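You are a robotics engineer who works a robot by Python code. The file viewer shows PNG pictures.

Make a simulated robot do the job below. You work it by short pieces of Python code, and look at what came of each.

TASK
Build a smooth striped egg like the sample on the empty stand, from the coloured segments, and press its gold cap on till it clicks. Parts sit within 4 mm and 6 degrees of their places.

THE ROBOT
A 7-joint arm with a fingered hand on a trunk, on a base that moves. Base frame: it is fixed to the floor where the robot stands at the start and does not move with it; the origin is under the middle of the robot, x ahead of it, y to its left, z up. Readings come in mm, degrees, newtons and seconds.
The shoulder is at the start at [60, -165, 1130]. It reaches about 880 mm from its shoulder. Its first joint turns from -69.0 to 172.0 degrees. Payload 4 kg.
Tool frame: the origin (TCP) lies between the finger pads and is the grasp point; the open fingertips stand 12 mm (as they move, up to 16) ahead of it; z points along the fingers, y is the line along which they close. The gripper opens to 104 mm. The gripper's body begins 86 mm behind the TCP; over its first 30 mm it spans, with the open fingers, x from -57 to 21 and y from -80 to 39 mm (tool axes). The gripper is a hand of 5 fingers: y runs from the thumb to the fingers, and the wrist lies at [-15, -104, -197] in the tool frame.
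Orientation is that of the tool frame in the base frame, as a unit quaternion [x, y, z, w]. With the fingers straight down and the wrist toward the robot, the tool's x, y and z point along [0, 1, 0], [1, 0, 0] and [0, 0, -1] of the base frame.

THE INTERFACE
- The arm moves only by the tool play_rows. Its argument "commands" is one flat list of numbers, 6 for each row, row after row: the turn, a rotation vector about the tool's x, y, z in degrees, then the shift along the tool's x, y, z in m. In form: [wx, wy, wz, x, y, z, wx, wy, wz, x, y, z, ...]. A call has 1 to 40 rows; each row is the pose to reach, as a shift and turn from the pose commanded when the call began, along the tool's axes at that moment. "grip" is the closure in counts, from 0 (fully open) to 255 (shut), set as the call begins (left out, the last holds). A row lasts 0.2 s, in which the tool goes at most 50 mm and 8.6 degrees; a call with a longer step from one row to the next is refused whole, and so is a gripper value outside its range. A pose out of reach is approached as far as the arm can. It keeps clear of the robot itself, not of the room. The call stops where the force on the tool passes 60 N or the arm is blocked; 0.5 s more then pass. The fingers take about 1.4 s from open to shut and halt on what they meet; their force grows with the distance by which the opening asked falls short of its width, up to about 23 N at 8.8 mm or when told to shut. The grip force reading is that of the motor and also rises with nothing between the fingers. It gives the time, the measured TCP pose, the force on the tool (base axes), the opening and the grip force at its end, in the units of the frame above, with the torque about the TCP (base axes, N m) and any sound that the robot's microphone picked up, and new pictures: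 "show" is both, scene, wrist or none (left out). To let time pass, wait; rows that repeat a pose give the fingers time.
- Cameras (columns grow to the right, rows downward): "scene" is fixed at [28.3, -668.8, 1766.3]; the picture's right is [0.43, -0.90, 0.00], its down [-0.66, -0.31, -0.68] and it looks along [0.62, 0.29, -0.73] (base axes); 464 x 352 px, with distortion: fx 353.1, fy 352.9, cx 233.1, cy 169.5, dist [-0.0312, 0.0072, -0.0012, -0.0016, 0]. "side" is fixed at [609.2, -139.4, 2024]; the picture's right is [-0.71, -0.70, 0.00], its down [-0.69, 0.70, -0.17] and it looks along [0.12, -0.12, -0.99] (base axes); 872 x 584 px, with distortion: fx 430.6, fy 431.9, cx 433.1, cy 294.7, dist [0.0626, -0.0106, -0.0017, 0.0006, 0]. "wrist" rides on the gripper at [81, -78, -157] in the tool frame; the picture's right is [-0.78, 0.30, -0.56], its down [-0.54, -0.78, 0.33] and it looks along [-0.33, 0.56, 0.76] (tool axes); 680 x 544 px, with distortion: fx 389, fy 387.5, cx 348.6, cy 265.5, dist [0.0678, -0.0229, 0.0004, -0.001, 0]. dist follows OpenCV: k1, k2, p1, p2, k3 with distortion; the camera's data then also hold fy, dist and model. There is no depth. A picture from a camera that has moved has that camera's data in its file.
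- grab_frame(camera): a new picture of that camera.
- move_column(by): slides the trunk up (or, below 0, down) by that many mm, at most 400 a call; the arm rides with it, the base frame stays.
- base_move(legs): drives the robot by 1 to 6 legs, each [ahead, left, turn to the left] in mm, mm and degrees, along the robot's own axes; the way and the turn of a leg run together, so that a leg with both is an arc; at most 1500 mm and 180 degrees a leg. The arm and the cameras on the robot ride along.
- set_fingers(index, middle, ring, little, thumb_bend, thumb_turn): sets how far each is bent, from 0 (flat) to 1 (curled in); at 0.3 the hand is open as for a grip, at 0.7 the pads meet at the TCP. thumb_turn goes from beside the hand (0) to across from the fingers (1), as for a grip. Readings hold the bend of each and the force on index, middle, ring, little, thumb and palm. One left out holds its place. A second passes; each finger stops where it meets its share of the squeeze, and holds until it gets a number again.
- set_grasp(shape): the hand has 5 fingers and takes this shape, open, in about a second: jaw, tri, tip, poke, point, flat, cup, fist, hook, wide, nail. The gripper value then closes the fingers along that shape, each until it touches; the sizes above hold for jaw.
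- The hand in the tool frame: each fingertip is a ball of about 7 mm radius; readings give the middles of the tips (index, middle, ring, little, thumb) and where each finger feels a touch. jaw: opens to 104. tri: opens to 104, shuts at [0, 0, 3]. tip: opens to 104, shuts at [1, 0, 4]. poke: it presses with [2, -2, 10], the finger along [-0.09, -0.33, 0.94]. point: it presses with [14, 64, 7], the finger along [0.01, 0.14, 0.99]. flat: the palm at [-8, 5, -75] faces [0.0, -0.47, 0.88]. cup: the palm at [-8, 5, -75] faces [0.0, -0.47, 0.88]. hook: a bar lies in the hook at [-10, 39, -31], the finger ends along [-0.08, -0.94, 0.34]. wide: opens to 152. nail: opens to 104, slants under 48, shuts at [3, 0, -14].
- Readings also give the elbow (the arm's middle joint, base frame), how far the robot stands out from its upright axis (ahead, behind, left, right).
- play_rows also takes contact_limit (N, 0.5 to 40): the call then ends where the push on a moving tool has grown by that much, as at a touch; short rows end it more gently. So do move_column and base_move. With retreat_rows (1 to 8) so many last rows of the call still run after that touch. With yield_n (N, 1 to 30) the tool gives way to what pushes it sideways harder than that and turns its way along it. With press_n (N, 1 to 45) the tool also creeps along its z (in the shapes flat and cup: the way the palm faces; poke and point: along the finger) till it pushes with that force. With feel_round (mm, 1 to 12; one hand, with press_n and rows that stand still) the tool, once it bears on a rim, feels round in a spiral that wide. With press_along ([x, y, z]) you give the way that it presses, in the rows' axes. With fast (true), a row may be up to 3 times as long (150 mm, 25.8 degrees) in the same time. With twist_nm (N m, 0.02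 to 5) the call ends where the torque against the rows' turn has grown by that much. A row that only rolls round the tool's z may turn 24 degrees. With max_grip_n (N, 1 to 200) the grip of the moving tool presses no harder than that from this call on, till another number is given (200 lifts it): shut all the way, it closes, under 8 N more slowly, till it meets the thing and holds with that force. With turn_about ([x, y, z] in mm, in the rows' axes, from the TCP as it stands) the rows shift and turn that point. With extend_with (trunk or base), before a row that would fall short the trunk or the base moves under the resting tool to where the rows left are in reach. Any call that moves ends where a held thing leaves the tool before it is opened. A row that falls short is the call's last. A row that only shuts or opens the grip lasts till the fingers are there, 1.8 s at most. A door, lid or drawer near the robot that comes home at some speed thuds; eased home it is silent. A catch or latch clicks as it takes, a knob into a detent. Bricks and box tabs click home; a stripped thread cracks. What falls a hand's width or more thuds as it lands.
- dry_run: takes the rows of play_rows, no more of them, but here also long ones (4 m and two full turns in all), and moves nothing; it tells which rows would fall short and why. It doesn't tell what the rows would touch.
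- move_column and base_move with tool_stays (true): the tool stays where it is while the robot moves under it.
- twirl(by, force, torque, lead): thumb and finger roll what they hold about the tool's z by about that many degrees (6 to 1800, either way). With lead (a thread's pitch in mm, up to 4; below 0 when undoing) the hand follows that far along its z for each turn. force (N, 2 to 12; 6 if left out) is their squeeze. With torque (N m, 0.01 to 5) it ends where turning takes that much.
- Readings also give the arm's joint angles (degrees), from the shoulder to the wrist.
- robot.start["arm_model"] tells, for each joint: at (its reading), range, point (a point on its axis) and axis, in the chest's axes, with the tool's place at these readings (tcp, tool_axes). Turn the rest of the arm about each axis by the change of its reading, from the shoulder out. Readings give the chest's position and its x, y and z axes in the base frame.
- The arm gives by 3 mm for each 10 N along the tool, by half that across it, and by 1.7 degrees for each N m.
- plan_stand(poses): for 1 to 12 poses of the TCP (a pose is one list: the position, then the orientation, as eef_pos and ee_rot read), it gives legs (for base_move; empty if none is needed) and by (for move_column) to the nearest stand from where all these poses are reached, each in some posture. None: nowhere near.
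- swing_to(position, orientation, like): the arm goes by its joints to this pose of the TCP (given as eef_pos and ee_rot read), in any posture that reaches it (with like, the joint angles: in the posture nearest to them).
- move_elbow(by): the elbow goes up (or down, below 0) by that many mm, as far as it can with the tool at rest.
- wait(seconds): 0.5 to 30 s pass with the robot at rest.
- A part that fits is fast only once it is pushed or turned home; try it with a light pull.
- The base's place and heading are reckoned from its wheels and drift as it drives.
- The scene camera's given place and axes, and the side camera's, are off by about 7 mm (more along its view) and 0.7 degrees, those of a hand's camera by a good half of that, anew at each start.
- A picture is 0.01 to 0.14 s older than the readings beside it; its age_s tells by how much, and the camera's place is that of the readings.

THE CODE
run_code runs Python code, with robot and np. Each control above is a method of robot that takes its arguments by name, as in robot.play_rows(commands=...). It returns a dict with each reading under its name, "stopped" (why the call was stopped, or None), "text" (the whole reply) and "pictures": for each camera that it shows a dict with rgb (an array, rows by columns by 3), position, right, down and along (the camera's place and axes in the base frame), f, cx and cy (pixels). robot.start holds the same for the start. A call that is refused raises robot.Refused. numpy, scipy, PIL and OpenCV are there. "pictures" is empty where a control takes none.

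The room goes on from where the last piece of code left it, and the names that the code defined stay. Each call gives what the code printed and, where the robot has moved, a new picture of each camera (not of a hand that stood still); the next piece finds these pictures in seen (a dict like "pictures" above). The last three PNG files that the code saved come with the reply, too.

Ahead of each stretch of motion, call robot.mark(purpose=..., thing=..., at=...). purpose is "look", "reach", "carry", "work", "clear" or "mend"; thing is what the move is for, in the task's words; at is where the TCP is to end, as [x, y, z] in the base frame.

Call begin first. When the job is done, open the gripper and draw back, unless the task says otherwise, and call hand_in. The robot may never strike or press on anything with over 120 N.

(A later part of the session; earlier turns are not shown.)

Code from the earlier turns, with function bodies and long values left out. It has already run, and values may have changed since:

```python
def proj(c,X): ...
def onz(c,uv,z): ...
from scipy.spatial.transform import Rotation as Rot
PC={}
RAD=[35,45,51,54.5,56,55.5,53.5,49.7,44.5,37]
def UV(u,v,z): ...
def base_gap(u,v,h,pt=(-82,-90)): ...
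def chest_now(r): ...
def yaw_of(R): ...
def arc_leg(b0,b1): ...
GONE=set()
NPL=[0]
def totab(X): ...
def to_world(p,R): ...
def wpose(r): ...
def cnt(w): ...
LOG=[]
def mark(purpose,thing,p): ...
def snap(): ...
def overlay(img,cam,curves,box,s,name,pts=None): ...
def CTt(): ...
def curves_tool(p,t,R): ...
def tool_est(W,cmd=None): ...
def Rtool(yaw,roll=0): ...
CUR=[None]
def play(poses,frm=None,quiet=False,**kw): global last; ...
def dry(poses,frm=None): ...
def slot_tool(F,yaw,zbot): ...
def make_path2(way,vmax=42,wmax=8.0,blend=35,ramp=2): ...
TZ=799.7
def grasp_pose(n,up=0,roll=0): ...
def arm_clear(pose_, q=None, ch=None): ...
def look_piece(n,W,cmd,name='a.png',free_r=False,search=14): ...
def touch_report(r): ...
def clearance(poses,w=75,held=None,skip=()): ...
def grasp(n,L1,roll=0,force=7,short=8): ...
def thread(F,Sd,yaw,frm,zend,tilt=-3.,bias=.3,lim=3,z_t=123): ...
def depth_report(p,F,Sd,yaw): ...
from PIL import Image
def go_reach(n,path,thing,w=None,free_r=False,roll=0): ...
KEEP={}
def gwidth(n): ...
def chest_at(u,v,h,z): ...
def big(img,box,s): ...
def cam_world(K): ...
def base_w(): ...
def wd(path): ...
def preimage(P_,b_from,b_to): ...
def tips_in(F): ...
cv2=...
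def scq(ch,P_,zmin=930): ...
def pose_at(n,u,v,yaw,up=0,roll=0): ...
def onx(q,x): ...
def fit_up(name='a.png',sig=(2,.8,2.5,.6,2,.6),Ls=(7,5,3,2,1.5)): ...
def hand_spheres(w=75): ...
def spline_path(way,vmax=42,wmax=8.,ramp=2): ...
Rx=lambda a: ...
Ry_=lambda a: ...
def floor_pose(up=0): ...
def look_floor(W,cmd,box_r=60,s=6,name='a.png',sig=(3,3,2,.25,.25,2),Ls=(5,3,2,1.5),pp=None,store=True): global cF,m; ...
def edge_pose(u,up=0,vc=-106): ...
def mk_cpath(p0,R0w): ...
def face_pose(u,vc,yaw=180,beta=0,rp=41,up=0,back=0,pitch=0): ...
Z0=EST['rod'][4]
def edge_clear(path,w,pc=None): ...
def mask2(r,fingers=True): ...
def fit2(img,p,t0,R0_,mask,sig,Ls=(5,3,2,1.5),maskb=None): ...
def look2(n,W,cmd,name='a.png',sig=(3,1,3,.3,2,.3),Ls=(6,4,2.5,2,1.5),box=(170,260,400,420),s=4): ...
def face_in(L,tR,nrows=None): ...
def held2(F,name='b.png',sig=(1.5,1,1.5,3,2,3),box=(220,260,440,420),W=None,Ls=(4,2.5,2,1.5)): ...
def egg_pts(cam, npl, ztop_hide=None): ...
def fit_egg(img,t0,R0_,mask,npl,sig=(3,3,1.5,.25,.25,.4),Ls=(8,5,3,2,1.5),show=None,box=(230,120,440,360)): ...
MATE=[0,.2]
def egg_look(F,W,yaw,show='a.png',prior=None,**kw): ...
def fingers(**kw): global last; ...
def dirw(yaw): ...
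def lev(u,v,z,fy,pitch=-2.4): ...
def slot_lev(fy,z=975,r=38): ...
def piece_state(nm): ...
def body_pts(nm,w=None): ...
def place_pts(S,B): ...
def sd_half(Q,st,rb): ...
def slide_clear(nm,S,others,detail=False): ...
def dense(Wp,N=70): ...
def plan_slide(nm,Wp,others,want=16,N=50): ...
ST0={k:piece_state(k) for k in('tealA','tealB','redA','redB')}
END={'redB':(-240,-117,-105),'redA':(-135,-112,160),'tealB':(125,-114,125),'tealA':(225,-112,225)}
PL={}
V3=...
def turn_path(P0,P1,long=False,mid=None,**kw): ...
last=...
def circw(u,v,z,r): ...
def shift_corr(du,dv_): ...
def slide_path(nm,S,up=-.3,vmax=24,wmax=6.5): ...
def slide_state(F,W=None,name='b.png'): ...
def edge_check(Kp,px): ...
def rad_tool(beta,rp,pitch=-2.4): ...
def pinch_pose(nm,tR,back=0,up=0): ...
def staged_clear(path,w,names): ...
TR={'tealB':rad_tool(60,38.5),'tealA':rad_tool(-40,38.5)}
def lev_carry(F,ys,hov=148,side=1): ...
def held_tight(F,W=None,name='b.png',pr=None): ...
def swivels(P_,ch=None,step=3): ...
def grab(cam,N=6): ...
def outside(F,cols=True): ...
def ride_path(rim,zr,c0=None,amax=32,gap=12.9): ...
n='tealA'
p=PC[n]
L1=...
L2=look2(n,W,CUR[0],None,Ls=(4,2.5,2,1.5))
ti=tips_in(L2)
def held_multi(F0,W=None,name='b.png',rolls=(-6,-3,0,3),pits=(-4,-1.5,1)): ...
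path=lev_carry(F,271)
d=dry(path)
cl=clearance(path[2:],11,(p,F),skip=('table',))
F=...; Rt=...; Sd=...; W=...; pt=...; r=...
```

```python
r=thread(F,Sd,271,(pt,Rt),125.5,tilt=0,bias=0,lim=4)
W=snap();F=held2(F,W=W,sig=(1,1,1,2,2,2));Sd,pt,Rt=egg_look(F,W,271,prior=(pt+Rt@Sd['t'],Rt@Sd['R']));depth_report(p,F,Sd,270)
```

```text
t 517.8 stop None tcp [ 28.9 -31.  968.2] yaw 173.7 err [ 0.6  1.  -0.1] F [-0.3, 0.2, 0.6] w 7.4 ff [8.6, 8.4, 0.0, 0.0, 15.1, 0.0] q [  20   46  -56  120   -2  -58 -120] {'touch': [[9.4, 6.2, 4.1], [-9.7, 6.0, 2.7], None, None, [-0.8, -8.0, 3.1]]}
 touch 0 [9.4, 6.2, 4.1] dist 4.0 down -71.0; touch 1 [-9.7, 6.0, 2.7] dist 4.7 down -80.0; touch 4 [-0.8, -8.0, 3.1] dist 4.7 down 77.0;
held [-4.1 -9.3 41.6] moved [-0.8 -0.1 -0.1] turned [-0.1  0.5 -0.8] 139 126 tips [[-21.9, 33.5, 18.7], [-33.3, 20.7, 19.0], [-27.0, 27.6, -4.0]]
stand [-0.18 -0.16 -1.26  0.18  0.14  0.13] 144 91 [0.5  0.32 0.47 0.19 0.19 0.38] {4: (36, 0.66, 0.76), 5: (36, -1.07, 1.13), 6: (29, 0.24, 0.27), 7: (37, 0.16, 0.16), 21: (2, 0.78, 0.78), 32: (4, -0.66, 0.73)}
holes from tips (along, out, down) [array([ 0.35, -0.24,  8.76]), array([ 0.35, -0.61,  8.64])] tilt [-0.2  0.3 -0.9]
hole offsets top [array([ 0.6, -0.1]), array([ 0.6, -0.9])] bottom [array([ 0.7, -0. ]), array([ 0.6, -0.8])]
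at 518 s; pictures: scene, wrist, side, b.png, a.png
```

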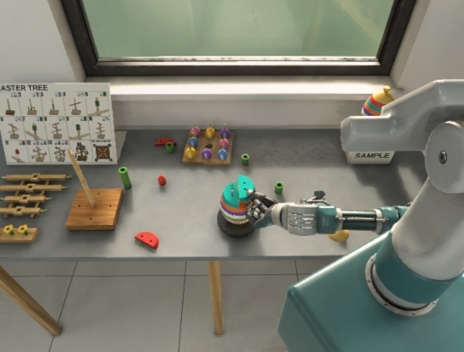

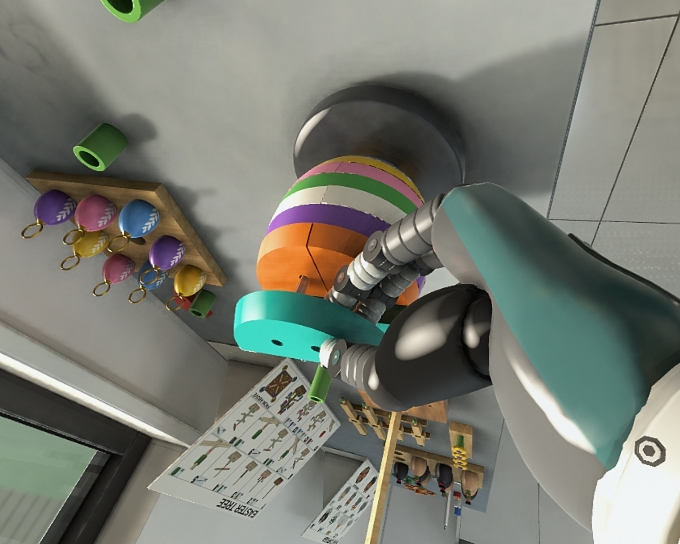

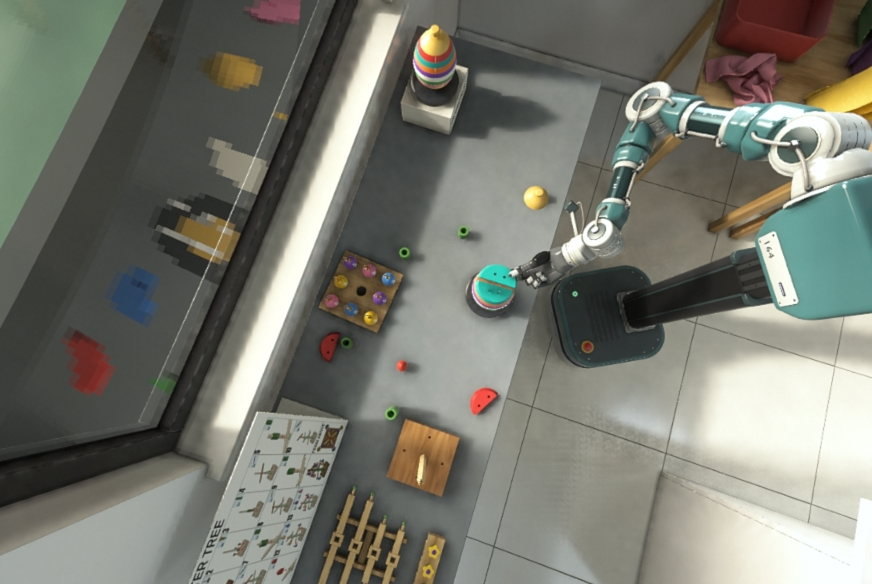

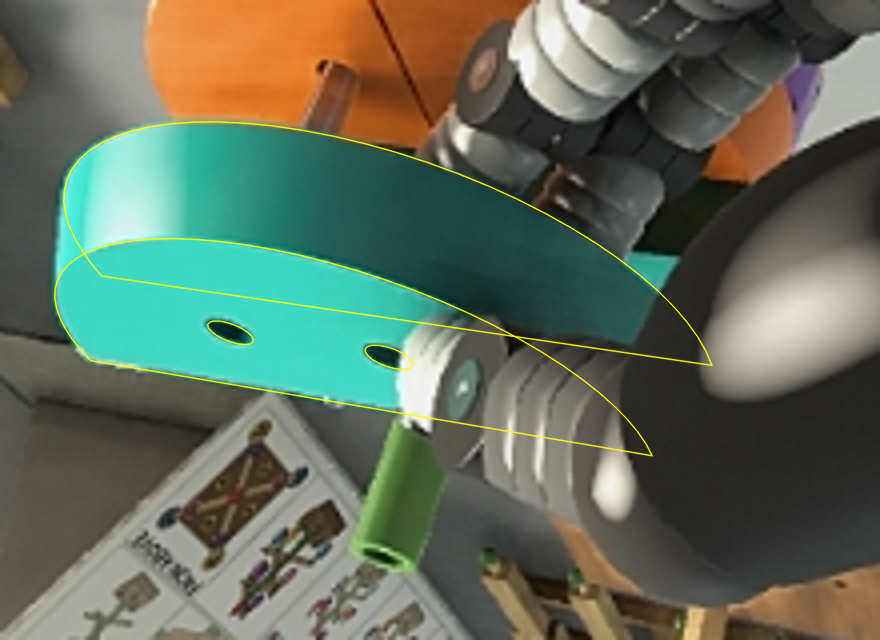

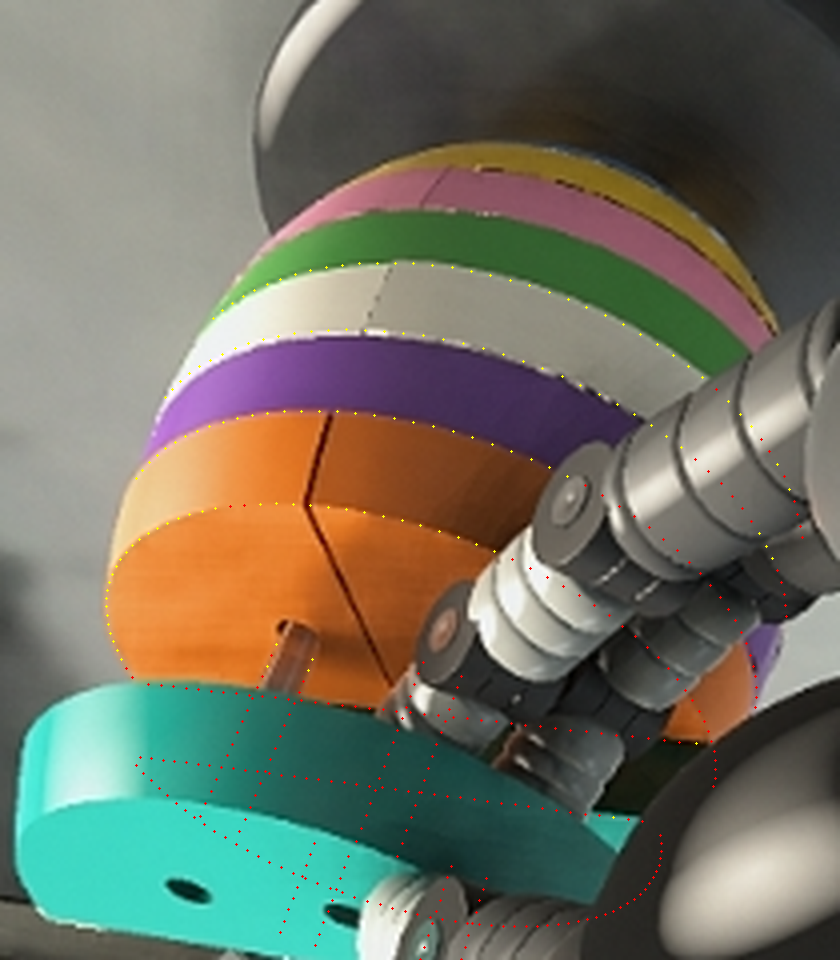

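```python
path,c0=ride_path(49.7,98,gap=15.2,amax=34);d=dry(path,c0);print(d[:100])
if 'every row' in d:
    r=fingers(thumb_bend=round(last['bend'][4]-.09,2));r=play(path,frm=c0,contact_limit=3)
    W=snap();big(W['rgb'],(190,160,450,430),4).rotate(180).save('c.png')
```

```text
tips r 38.5 z 121.5 [[0.7, -0.6], [2.5, -1.9], [5.5, -4.1], [9.0, -6.6], [12.5, -9.2], [16.0, -11.7], [19.5, -14.3], [23.0, -16.8], [26.5, -19.4], [30.0, -20.5], [33.5, -20.5]]
every row is in reach
t 519.0 [0.67, 0.69, 1.0, 1.0, 0.58, 1.0] [8.2, 10.0, 3.8] [-8.9, 10.6, 3.1] [-1.4, -26.4, 3.2] [0.0, 1.4, 0.0, 0.0, 0.0, 0.0] [-0.4, -0.8, 1.0]
t 521.7 stop None tcp [ 50.5 -58.3 947.9] yaw 179.6 err [-1.6 -0.7  0.2] F [0.7, -0.3, 0.0] w 22.2 ff [0.1, 0.0, 0.0, 0.0, 0.1, 0.0] q [  14   48  -57  122   -8  -56 -116] {}
at 522 s; pictures: scene, wrist, side, c.png
```

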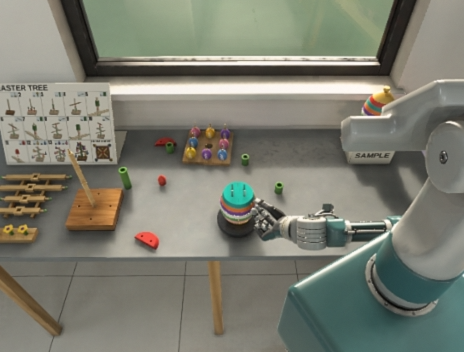

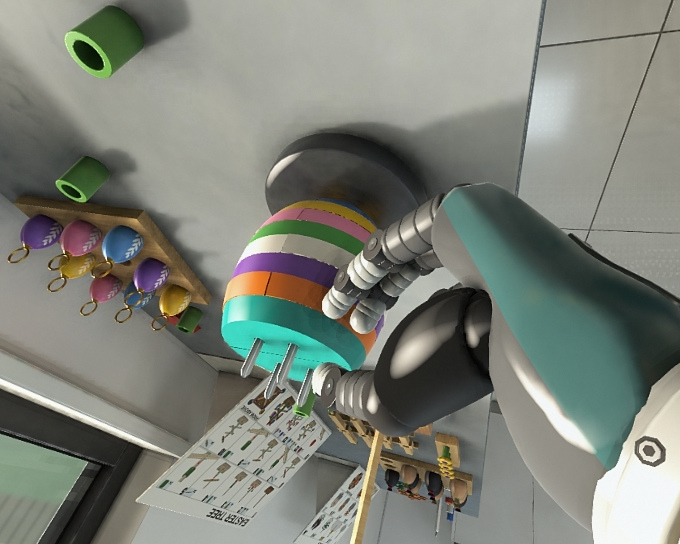

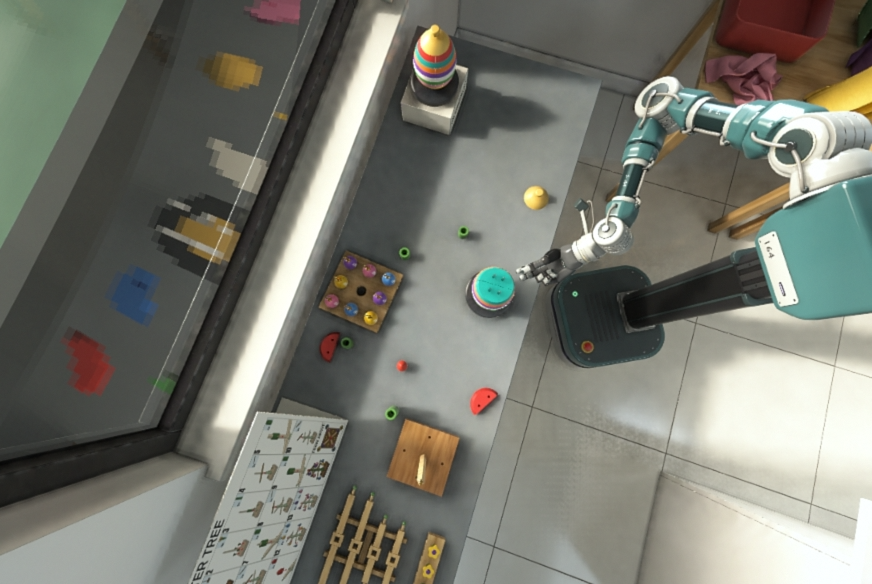

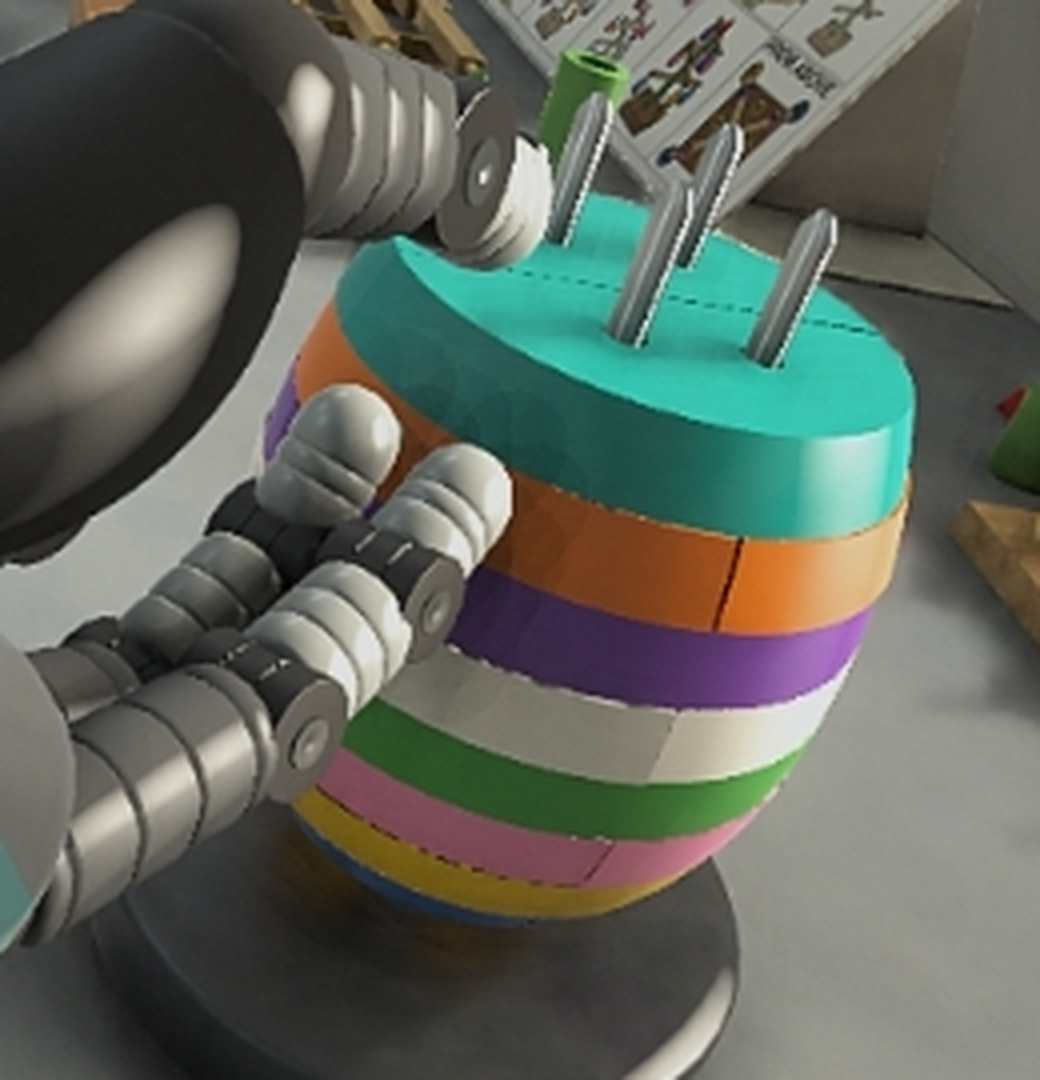

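```python
NPL[0]=16;KEEP['teal_done']=(W,)+tool_est(W,CUR[0])
c=CTt();box=(315,225,435,345);s=8;I=np.array(big(W['rgb'],box,s))
def dot(X,r,col):
    X=np.array(X,float);q=(proj(c,X)[0]-box[:2]+.5)*s;cv2.circle(I,(int(q[0]),int(q[1])),int(r*389/((X-c['position'])@c['along'])*s),col,1,cv2.LINE_AA)
T=last['fingertips'];print(T)
dot(T[0],7,(255,255,0));dot(T[1],7,(255,255,0));dot((8,18,-7),7.3,(0,255,255))
for sl,col in((45,(255,0,0)),(60,(0,255,0))): a=np.radians(sl);dot(np.array(T[1])+15*np.array([0,np.sin(a),-np.cos(a)]),7.3,col)
Image.fromarray(I).save('a.png')
print([(r_['bend'][4],r_['fingertips'][4]) for r_ in LOG[-40:] if 'bend' in r_][::4])
B_=np.array([[r_['bend'][0],*r_['fingertips'][0],r_['bend'][1],*r_['fingertips'][1],r_['bend'][4],*r_['fingertips'][4]] for r_ in LOG if 'bend' in r_ and r_.get('shape')=='tri'])
for j in(0,4,8):
    k=np.round(B_[:,j]/.04).astype(int);print([(round(a*.04,2),B_[k==a,j+1:j+4].mean(0).round(1).tolist()) for a in np.unique(k)])
```

```text
[[8.2, 10.0, 3.8], [-9.7, 11.8, 3.1], [-24.8, -4.0, -65.3], [-35.8, -5.8, -70.3], [-1.4, -26.4, 3.2]]
[(0.53, [-0.4, -31.0, 3.5]), (0.47, [-0.1, -37.7, 2.8]), (0.65, [-0.7, -14.2, 3.4]), (0.58, [-0.6, -26.4, 2.3]), (0.49, [0.3, -37.5, 2.3]), (0.47, [-0.6, -37.4, 3.2]), (0.55, [0.6, -28.6, 3.1]), (0.65, [-0.1, -14.1, 3.1]), (0.58, [-1.8, -26.1, 3.0]), (0.66, [1.2, -12.9, 3.7])]
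[(np.float64(0.32), [7.4, 58.6, 3.3]), (np.float64(0.4), [8.1, 44.0, 4.0]), (np.float64(0.44), [8.8, 39.8, 4.1]), (np.float64(0.48), [8.9, 36.1, 4.0]), (np.float64(0.52), [8.7, 30.3, 4.0]), (np.float64(0.56), [9.0, 26.2, 4.1]), (np.float64(0.64), [8.2, 13.5, 3.9]), (np.float64(0.68), [8.5, 10.1, 4.3])]
[(np.float64(0.32), [-8.6, 58.4, 2.8]), (np.float64(0.4), [-8.1, 44.7, 4.4]), (np.float64(0.44), [-8.7, 40.1, 4.3]), (np.float64(0.48), [-8.7, 36.2, 3.9]), (np.float64(0.52), [-8.7, 30.9, 3.9]), (np.float64(0.56), [-8.8, 26.2, 4.0]), (np.float64(0.64), [-9.0, 13.0, 3.9]), (np.float64(0.68), [-8.7, 10.5, 3.6])]
[(np.float64(0.32), [0.1, -58.9, 0.5]), (np.float64(0.4), [-0.2, -46.6, 2.8]), (np.float64(0.44), [0.1, -41.1, 2.8]), (np.float64(0.48), [-0.1, -37.8, 2.9]), (np.float64(0.52), [-0.1, -31.6, 3.0]), (np.float64(0.56), [0.2, -27.4, 3.1]), (np.float64(0.64), [0.1, -13.9, 3.0])]
at 522 s; pictures: a.png
```

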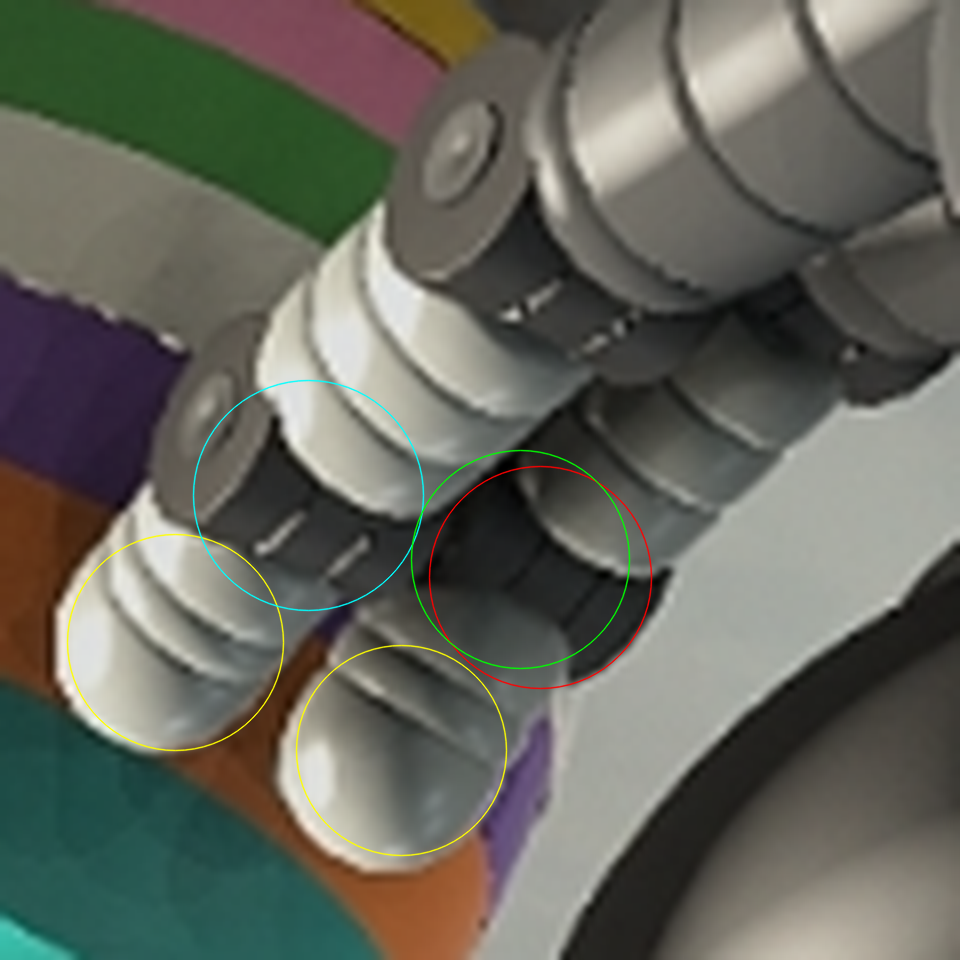

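```python
def slot_lev2(fy,z,r,pitch): a=np.radians(fy);return lev(-r*np.sin(a),r*np.cos(a),z,fy,pitch)
KR=[slot_lev2(300,992,38,-12),slot_lev2(300,960,70,-12),slot_lev2(210,992,38,-14),slot_lev2(210,960,70,-14),lev(-240,-150,807,183),lev(-240,-192,807,183),lev(-135,-150,807,180),lev(-135,-192,807,180),lev(-120,-170,960,215),lev(20,-120,1000,255)]
KC=[(UV(322,-46,835),Rtool(40)),(UV(0,0,1000),Rtool(40))]
res=[]
for u in(-240,-180,-120,-60,0):
  for v in(-580,-540,-500,-460):
    for h in(-15,0,15,30):
      g=base_gap(u,v,h)
      if g<40: continue
      for z in(1320,1400):
        chz=chest_at(u,v,h,z);a=scq(chz,KR[1],900)
        if a<10: continue
        B=[scq(chz,P_,860) for P_ in KR];res.append((min(B),(u,v,h,z),B,[scq(chz,P_,900) for P_ in KC]))
res.sort(key=lambda a:-a[0])
for a in res[:10]: print(a)
```

```text
(22, (0, -580, 30, 1400), [36, 24, 25, 26, 24, 22, 38, 35, 25, 30], [35, 38])
(21, (-60, -540, 15, 1400), [36, 24, 24, 25, 23, 21, 38, 37, 22, 32], [49, 36])
(20, (-240, -460, 30, 1400), [32, 29, 24, 29, 45, 42, 40, 38, 20, 35], [-99, 29])
(19, (-60, -540, 30, 1400), [37, 35, 19, 22, 32, 30, 41, 38, 19, 30], [28, 30])
(19, (0, -540, 30, 1400), [40, 39, 19, 21, 23, 21, 35, 32, 23, 26], [24, 30])
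(18, (-120, -540, 30, 1400), [34, 25, 22, 25, 38, 36, 46, 44, 18, 33], [29, 31])
(17, (-240, -460, 15, 1400), [31, 24, 24, 21, 46, 45, 49, 46, 18, 17], [-99, 30])
(17, (-180, -500, 30, 1400), [33, 30, 22, 25, 41, 39, 44, 41, 17, 32], [16, 29])
(17, (-180, -460, 0, 1400), [34, 27, 21, 24, 36, 36, 48, 49, 17, 36], [32, 31])
(17, (-180, -460, 30, 1400), [36, 35, 18, 22, 39, 37, 41, 38, 17, 36], [27, 23])
at 522 s; pictures: none, as the robot has not moved
```

```python
END['redA']=(-135,-113,150);END['redB']=(-240,-115,-115)
A=V3.copy();A[-1]=END['redA'];A[-2,2]=146;PL['redA']=A;PL['redB']=np.array([ST0['redB'],(-277,-95,-59),(-258,-106,-87),END['redB']])
KP={k:[pose_at(k,*s) for s in dense(PL[k],6 if k=='redA' else 3)] for k in('redA','redB')}
PC['redB']['flip']=False;KP['redBs']=[pose_at('redB',*s) for s in dense(PL['redB'],3)];PC['redB']['flip']=True
res=[]
for u in(-270,-240,-210,-180):
  for v in(-480,-455,-430):
    for h in(20,30,38):
      g=base_gap(u,v,h)
      if g<35: continue
      chz=chest_at(u,v,h,1400);B=[scq(chz,P_,860) for P_ in KR];best=[]
      for z in(1170,1232,1290):
        chz=chest_at(u,v,h,z);S={k:[scq(chz,P_,900) for P_ in KP[k]] for k in KP};best.append((min(S['redA']+max(S['redB'],S['redBs'],key=min)),z,S))
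      b=max(best,key=lambda a:a[0]);res.append((min(min(B),b[0]),(u,v,h),round(g),B,b[1],b[2],[scq(chest_at(u,v,h,1400),(UV(322,-46,835),Rtool(y)),900) for y in(-90,-60,-30,0)]))
res.sort(key=lambda a:-a[0])
for a in res[:10]: print(a)
```

```text
(14, (-270, -430, 30), 78, [26, 29, 26, 32, 41, 38, 40, 36, 22, 33], 1290, {'redA': [20, 18, 30, 33, 45, 29], 'redB': [40, 26, 14], 'redBs': [13, 13, 27]}, [27, 11, 35, 26])
(12, (-240, -430, 30), 58, [19, 32, 22, 22, 43, 40, 39, 36, 20, 36], 1290, {'redA': [15, 12, 28, 34, 45, 29], 'redB': [42, 26, 13], 'redBs': [10, 12, 27]}, [22, 8, 24, 35])
(10, (-270, -455, 30), 96, [30, 20, 28, 33, 43, 40, 42, 38, 22, 33], 1232, {'redA': [20, 18, 31, 33, 39, 25], 'redB': [37, 21, 1], 'redBs': [11, 10, 23]}, [32, 14, 38, 22])
(10, (-240, -455, 30), 78, [32, 29, 24, 29, 45, 42, 40, 38, 20, 35], 1232, {'redA': [15, 12, 29, 34, 40, 25], 'redB': [38, 21, 6], 'redBs': [10, 11, 24]}, [27, 13, 25, 35])
(10, (-240, -430, 38), 73, [10, 25, 24, 30, 40, 37, 36, 35, 22, 13], 1290, {'redA': [27, 26, 36, 40, 45, 27], 'redB': [38, 24, 12], 'redBs': [9, 17, 25]}, [8, 27, 38, 32])
(9, (-270, -430, 20), 65, [33, 29, 25, 30, 47, 44, 46, 43, 20, 25], 1232, {'redA': [20, 18, 31, 36, 42, 24], 'redB': [37, 20, 6], 'redBs': [9, 12, 20]}, [39, 26, 23, 32])
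(9, (-240, -480, 38), 111, [18, 19, 27, 32, 44, 41, 38, 37, 21, 38], 1170, {'redA': [24, 23, 35, 33, 37, 20], 'redB': [33, 16, 0], 'redBs': [9, 9, 19]}, [26, 19, 38, 25])
(9, (-240, -430, 20), 51, [35, 32, 21, 26, 45, 42, 44, 41, 18, 27], 1232, {'redA': [14, 10, 29, 36, 43, 24], 'redB': [39, 21, 6], 'redBs': [9, 11, 23]}, [35, 26, 13, 37])
(9, (-210, -480, 38), 94, [11, 28, 24, 25, 42, 39, 41, 37, 19, 42], 1170, {'redA': [20, 17, 32, 35, 38, 19], 'redB': [35, 16, 0], 'redBs': [11, 9, 22]}, [22, 10, 27, 37])
(9, (-180, -480, 38), 81, [14, 31, 20, 25, 41, 38, 40, 38, 17, 39], 1170, {'redA': [13, 9, 29, 36, 39, 19], 'redB': [37, 17, 0], 'redBs': [10, 9, 23]}, [18, 4, 19, 30])
at 522 s; pictures: none, as the robot has not moved
```

```python
B5=(-265,-432,30);b0=tuple(base_w());print(np.round(b0,1))
END['redB']=(-268,-115,-115);PL['redB']=np.array([ST0['redB'],(-286,-95,-59),(-277,-106,-87),END['redB']])
for z in(1290,1318,1400):
    chz=chest_at(*B5,z);print(z,{k:[scq(chz,pose_at(k,*s),900) for s in dense(PL[k],6)] for k in('redA','redB')})
print([scq(chz,P_,860) for P_ in KR+[lev(-268,-150,807,183),lev(-268,-192,807,183)]])
print('gap',[round(base_gap(*(np.array(b0)+(np.array(B5)-b0)*s))) for s in np.linspace(0,1,11)])
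n='redB';p=PC[n];Pt=grasp_pose(n,135);Pp=preimage(Pt,b0,B5);print(totab(Pp[0]).round(),yaw_of(Pp[1]),wd([Pp]));c0=CUR[0];ch0=to_world(*chest_now(last))
path=turn_path(c0,Pp,mid=UV(125,-135,955));d=dry(path)
print(len(path),d[:300],[scq(ch0,P_,900) for P_ in path[::3]],clearance(path[1:],52))
bp=[preimage(Pp,tuple(np.array(b0)+(np.array(B5)-b0)*s),b0) for s in np.linspace(0,1,25)];print(totab(bp[-1][0]).round(),clearance(bp,52))
```

```text
[ 190.6 -542.    28.2]
1290 {'redA': [18, 16, 29, 32, 44, 30], 'redB': [41, 35, 29, 23, 18, 13]}
1318 {'redA': [0, -99, 20, 25, 46, 34], 'redB': [45, 39, 33, 28, 23, 19]}
1400 {'redA': [-99, -99, -99, -99, 44, 49], 'redB': [57, 54, 48, 43, 38, 35]}
[26, 29, 26, 31, 41, 38, 40, 36, 22, 34, 43, 41]
gap [265, 234, 202, 171, 139, 107, 78, 59, 51, 57, 76]
[ 182. -178.  950.] 147.32053685633656 [384]
16 every row is in reach [21, 14, 11, 15, 22, 28] {}
[-285.  -68.  950.] {}
at 522 s; pictures: scene, wrist, side
```

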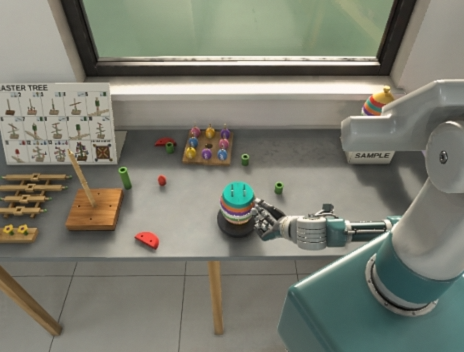

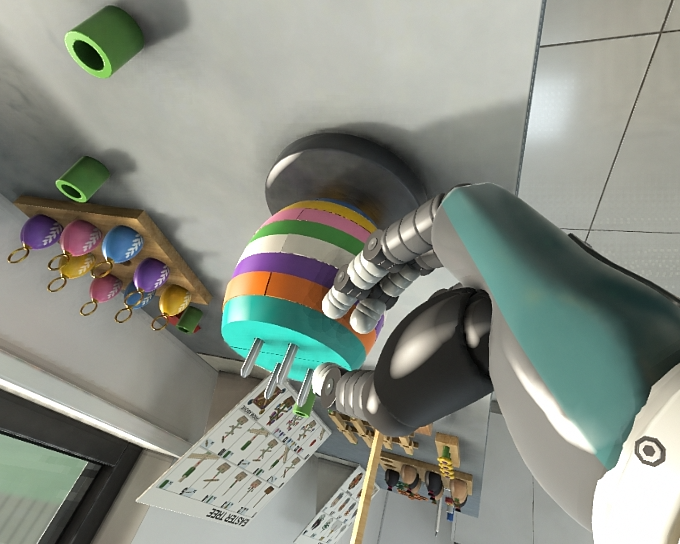

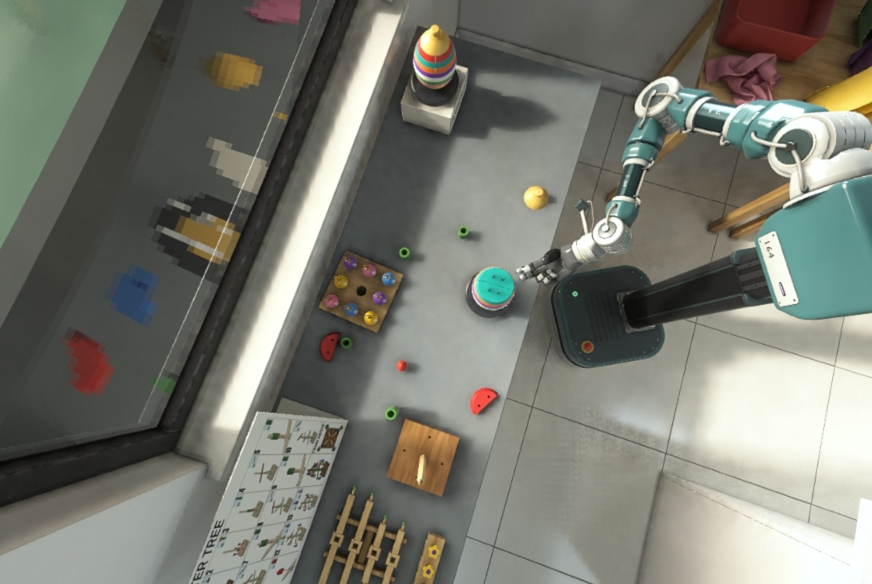

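```python
mark('reach','red segment',grasp_pose(n,0)[0])
r=play(path,grip=cnt(gwidth(n)+13))
if not r['stopped']:
    r=robot.base_move(legs=[arc_leg(base_w(),B5)]);last=r;LOG.append(r);CUR[0]=None
    print(r['stopped'],r['time'],base_w().round(1),totab(wpose(r)[0]).round(1),r['joint angles'],'elbow',totab(to_world(np.array(r['elbow']),np.eye(3))[0]).round())
    W=snap();cB=PC[n]['c'].copy();mB=PC[n]['m'].copy();L0=look_piece(n,W,None,'a.png',search=25)
```

```text
t 525.2 stop None tcp [ 181.9 -179.   949.7] yaw 146.7 err [-1.3 -0.6 -0.2] F [0.0, 0.3, -0.7] w 49.8 ff [0.1, 0.0, 0.0, 0.0, 0.1, 0.1] q [ 10  49 -22 116  88 -95 -79] {}
None 528.5 [-264.8 -431.7   29.6] [-281.9  -68.4  949. ] [10.6, 49.2, -22.0, 116.4, 88.4, -95.3, -78.7] elbow [  35. -122. 1099.]
redB holes 2 shift [ 0.4 -5.1 -1.4] dyaw 0.06 shape [-0.36  0.02 -0.03] n 136 133 med 0.09 sd [0.16 0.18 0.58]
at 528 s; pictures: scene, wrist, side, a.png
```

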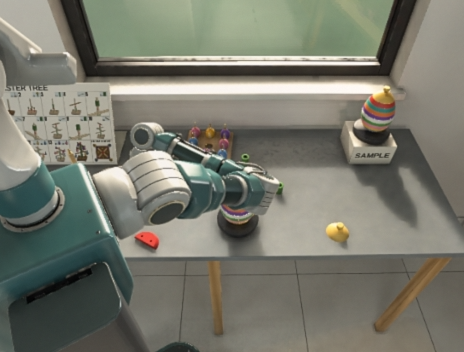

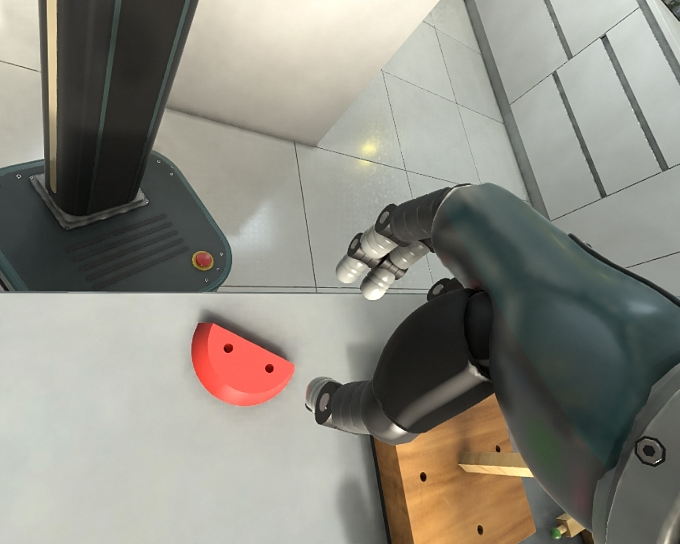

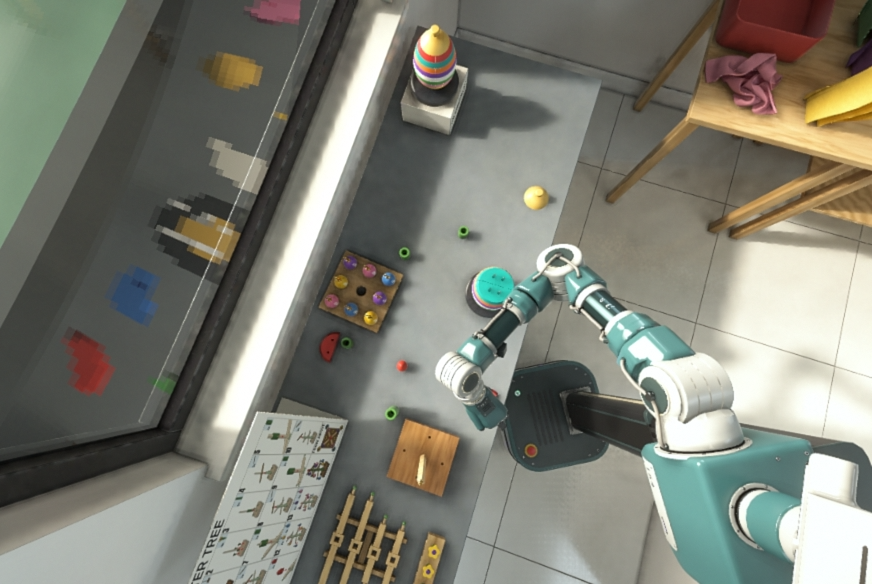

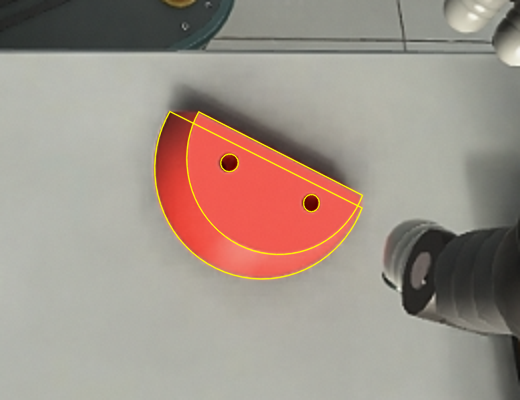

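```python
cw=cam_world((W,L0['pt'],L0['Rt']));g=W['rgb'].astype(float).sum(2);px=[]
for x in(5,60,120,170,260,310,420):
    col=g[284:300,x-2:x+3].mean(1);i=np.argmax(np.diff(col)[4:])+4;px.append((x,284+i+.5))
X=totab(onz(cw,np.array(px),TZ));print(px,X[:,:2].round(1).tolist(),np.degrees(np.polyfit(X[:,0],X[:,1],1)[0]).round(2))
print('red',piece_state(n).round(1),ST0['redB'].round(1))
for P_ in[grasp_pose(n,0)]+[pose_at(n,*END[n])]: print(arm_clear(P_));swivels(P_,step=5)
```

```text
[(5, np.float64(292.5)), (60, np.float64(292.5)), (120, np.float64(293.5)), (170, np.float64(292.5)), (260, np.float64(293.5)), (310, np.float64(293.5)), (420, np.float64(289.5))] [[-141.9, -132.7], [-167.8, -132.6], [-200.6, -131.8], [-232.5, -132.4], [-303.7, -131.4], [-353.6, -131.4], [-502.7, -136.4]] 0.48
red [-290.2  -86.3  -30.8] [-294.9  -84.4  -30.9]
[(990, 99, 'egg'), (1021, 72, 'egg'), (1068, 62, 'rods'), (1125, 71, 'rods'), (1186, 102, 'rods'), (1244, 130, 'egg'), (1269, 138, 'egg')]
([-65, -240, 996], [-2, 19, -1, 99, 55, -110, -107], 4, 'los', 40, 'cam', 40)
([3, -179, 1043], [2, 37, -20, 99, 72, -93, -98], 22, 'los', 48, 'cam', 48)
([33, -108, 1110], [16, 52, -47, 99, 88, -74, -95], 41, 'los', 71, 'cam', 71)
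([20, -40, 1186], [47, 59, -90, 99, 104, -54, -97], 45, 'los', 93, 'cam', 93)
([-34, 12, 1257], [77, 52, -132, 99, 129, -37, -109], 14, 'los', 104, 'cam', 104)
[(1026, 121, 'egg'), (1034, 121, 'egg'), (1062, 121, 'egg'), (1106, 121, 'egg'), (1158, 113, 'egg'), (1208, 108, 'egg')]
([74, -377, 1078], [-40, 29, -1, 125, 37, -46, -26], 19, 'los', 106, 'cam', 106)
([126, -277, 1127], [-36, 50, -16, 125, 24, -34, 4], 19, 'los', 106, 'cam', 106)
([125, -166, 1179], [-14, 68, -49, 125, -3, -30, 47], 19, 'los', 106, 'cam', 106)
([73, -66, 1225], [50, 70, -122, 125, -27, -36, 88], 19, 'los', 106, 'cam', 106)
at 528 s; pictures: none, as the robot has not moved
```

```python
d_=shift_corr(-3.5,-.5);PC[n]['c']=PC[n]['c']+d_;VE=-132.4
p0,R0w=wpose(last);pg,Rg=grasp_pose(n,30)
path=make_path2([(p0,R0w),(pg+[0,0,40],Rg),(pg,Rg)],blend=30);print(clearance(path+[grasp_pose(n,0)],52,skip=('table',)),dry(path)[:100])
L1=go_reach(n,path,'red segment',w=51,free_r=True)
```

```text
D [ 7.86 -4.53 -0.23] resid [[0.0, 0.0], [0.0, 0.0]]
{} every row is in reach
t 529.9 stop None tcp [-284.2  -71.5  844.8] yaw 149.3 err [-1.1 -0.3 -0.1] F [0.4, 0.8, -0.2] w 49.8 ff [0.1, 0.0, 0.0, 0.0, 0.0, 0.0] q [  6  44 -28 104  80 -88 -92] {}
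elbow [  20. -147. 1074.]
redB holes 2 shift [-0.2 -0.  -0.2] dyaw 0.01 shape [-0.48  0.01 -0.04] n 121 120 med 0.07 sd [0.21 0.24 0.49]
at 530 s; pictures: scene, wrist, side, c.png
```

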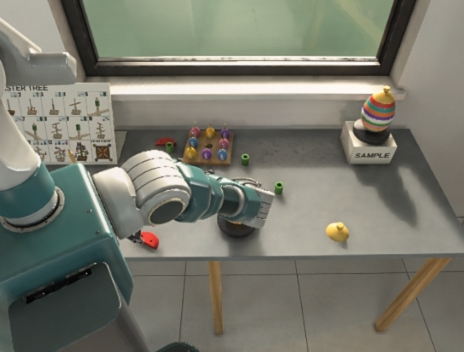

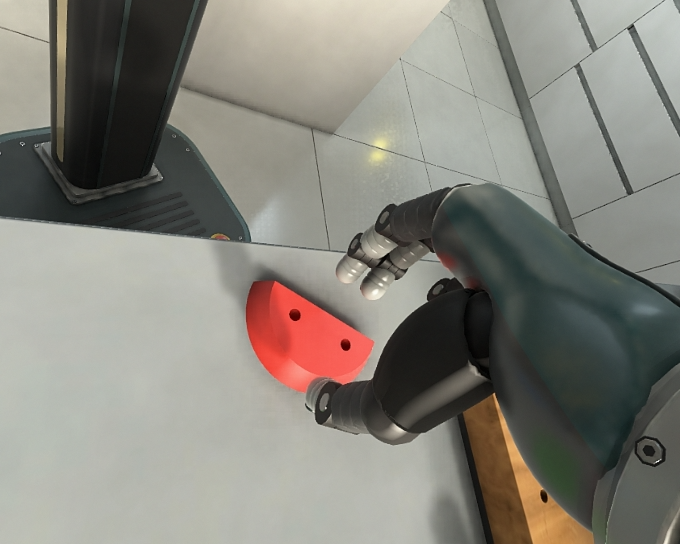

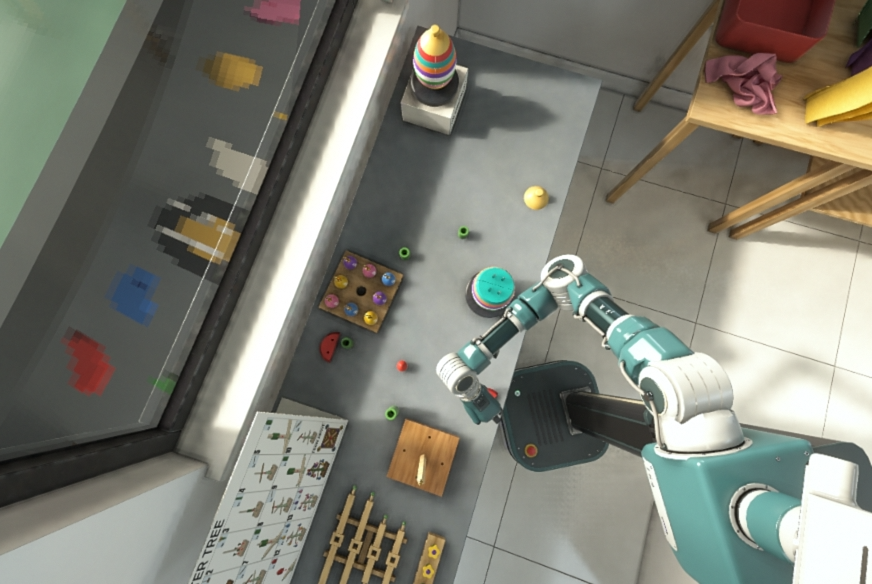

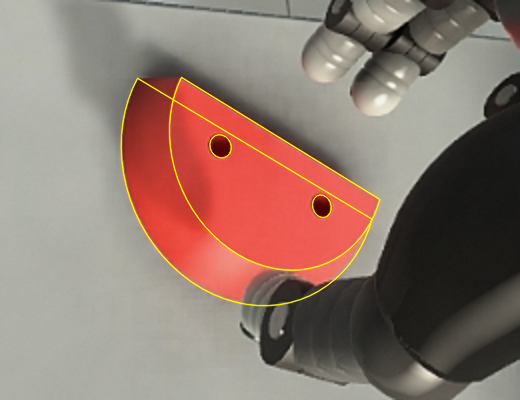

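```python
for k in('redA','redB'): PC[k]['rt']=36.55;PC[k]['dr']=0.
RAD[9]=36.55
END[n]=(-268,-115.4,-120)
S=np.linspace(piece_state(n),END[n],40);path=slide_path(n,S,up=0,wmax=6);d=dry(path);print(len(path),d[:200],slide_clear(n,S,{},True))
if 'every row' in d:
    F=grasp(n,L1,force=3.5,short=8);ti=tips_in(F);print(ti.round(1))
    if F['nin']>35 and ti[:,2].min()>-1.5:
        mark('carry','red segment',pose_at(n,*END[n])[0]);r=play(path);F,Kp=slide_state(F)
```

```text
17 every row is in reach {}
t 531.8 stop None tcp [-284.6  -71.   815.5] yaw 149.3 err [-0.5  0.3  0.8] F [0.5, 0.6, 0.3] w 49.8 ff [0.0, 0.1, 0.1, 0.0, 0.0, 0.0] q [  6  43 -30  99  78 -86 -95] {}
redB holes 2 shift [-0.7  0.  -0.2] dyaw 0.06 shape [-0.01  0.01 -0.03] n 97 97 med 0.07 sd [0.19 0.23 0.41]
finger heights [np.float64(13.2), np.float64(13.4), np.float64(13.6)] thumb x,y [-0.2 45.1]
t 533.3 stop None tcp [-284.9  -71.2  814.5] yaw 149.2 err [-0.4  0.4  0.8] F [0.4, -0.5, 1.6] w 35.2 ff [2.2, 1.7, 0.1, 0.0, 3.8, 0.1] q [  6  43 -30  99  78 -86 -95] {'mean force': [-0.2, 0.03, 0.79], 'touch': [[8.8, 17.5, 2.8], [-8.9, 17.4, 3.4], None, None, [0.4, -22.1, 6.3]]}
 touch 0 [8.8, 17.5, 2.8] dist 6.7 down -10.0; touch 1 [-8.9, 17.4, 3.4] dist 5.7 down -11.0; touch 4 [0.4, -22.1, 6.3] dist 5.3 down 30.0;
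held [-0.2 17.7  1.4] turned [0.1 0.1 0.1] 68 68
finger heights [np.float64(11.8), np.float64(12.0), np.float64(12.3)] thumb x,y [-0.1 42.3]
[[-7.6 -6.2  2.5]
 [ 8.2 -5.3  3.1]
 [-0.7 44.4  2.8]]
t 537.9 stop None tcp [-251.8 -126.   816.6] yaw 60.1 err [-1.1 -0.4  1.7] F [0.2, -1.3, 2.5] w 34.0 ff [1.4, 1.4, 0.0, 0.0, 3.9, 0.0] q [-42  21   2 126  33 -48 -27] {'touch': [[8.3, 16.4, 3.9], [-9.3, 17.0, 4.0], None, None, [-0.6, -21.2, 5.6]]}
state [-266.2 -117.5 -117.2] z 815.8 moved [ 0.  -0.9  0.3] turned [ 1.   2.5 -2.8] 65 65 [[-8.2, -5.9, 1.6], [8.4, -5.7, 3.3], [-2.8, 43.5, 1.7]]
at 538 s; pictures: scene, wrist, side, b.png
```

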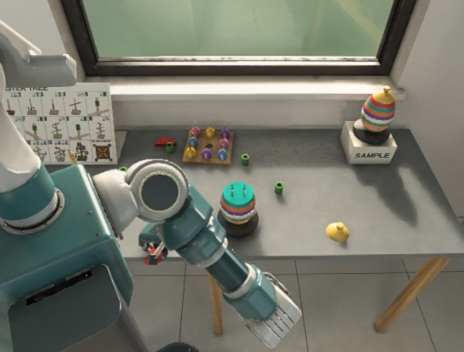

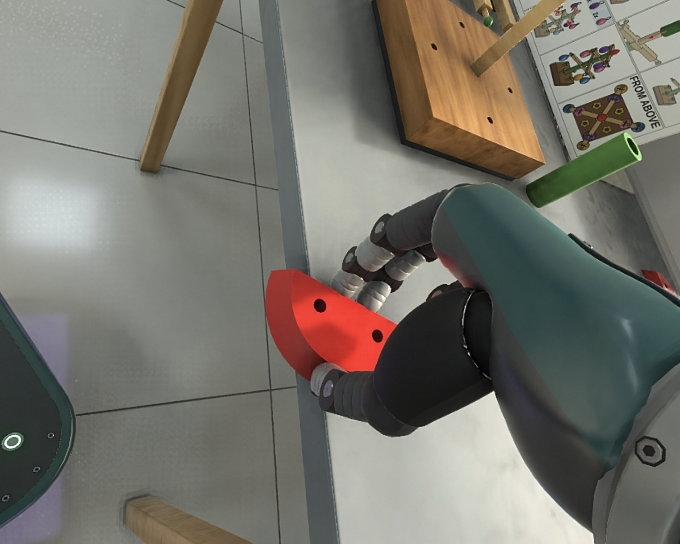

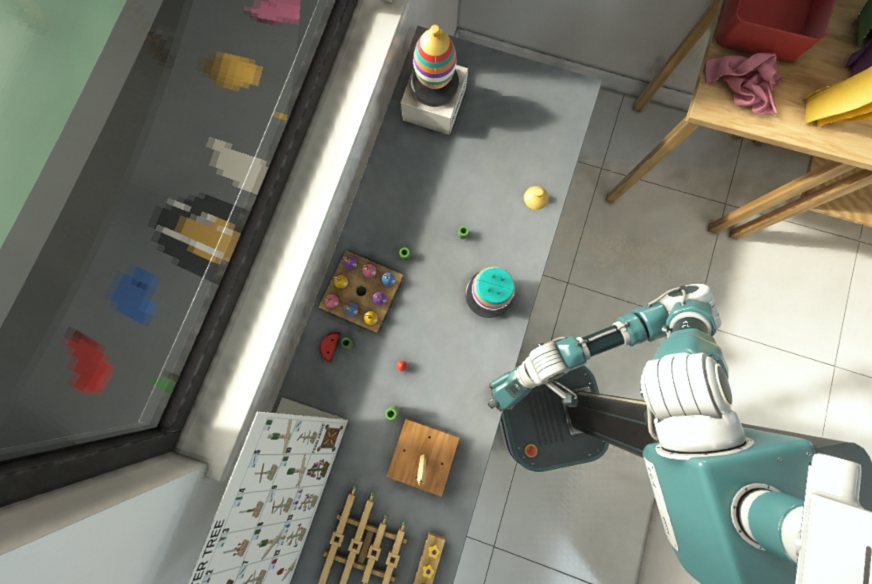

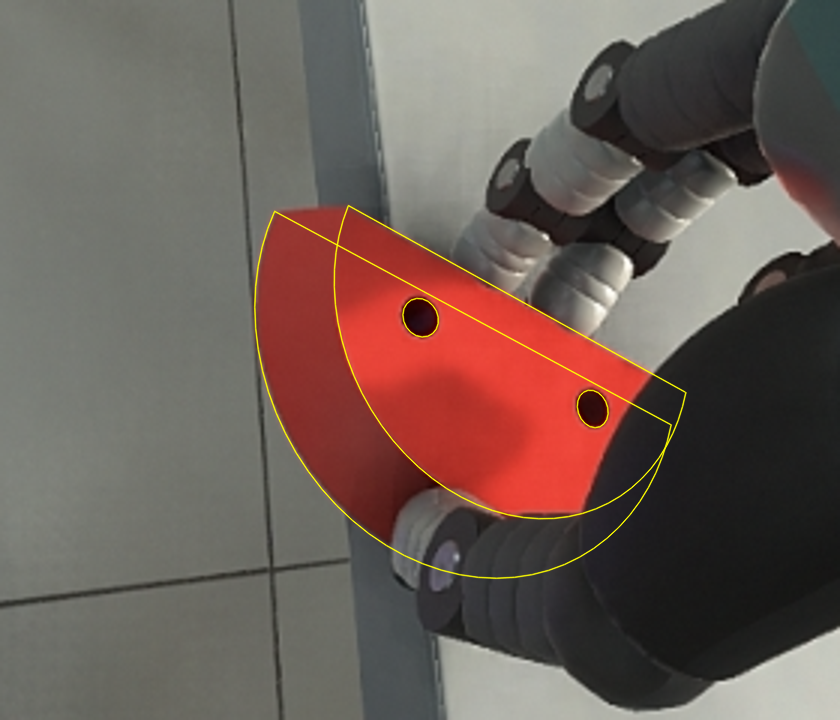

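```python
KEEP['redB_end']=Kp;ve,mi=edge_check(Kp,[(278,10),(302,215),(309,270),(327,435),(338,535)])
if mi>4.5:
    c0=CUR[0];mark('clear','red segment',c0[0]+[0,0,70]);r=play([c0]*3,grip=cnt(52));F,Kp=slide_state(F)
```

```text
edge v [[-480.0, -133.4], [-321.9, -134.0], [-288.0, -133.6], [-203.9, -133.9], [-163.9, -133.8]] centre inside 16.2 mass inside 8.3
t 539.7 stop None tcp [-252.2 -125.7  815.3] yaw 60.1 err [-1.   0.1  0.4] F [0.7, 1.5, -0.3] w 51.6 ff [0.1, 0.0, 0.0, 0.0, 0.1, 0.1] q [-42  21   2 126  33 -48 -27] {'mean force': [-0.12, -0.1, 0.77]}
state [-266.3 -116.5 -117. ] z 813.9 moved [-0.7  0.6  0.7] turned [-1.5 -2.5 -0.3] 98 98 [[-8.0, -16.4, 2.5], [9.4, -14.9, 0.9], [-3.3, 52.1, 2.2]]
at 540 s; pictures: scene, wrist, side, b.png
```

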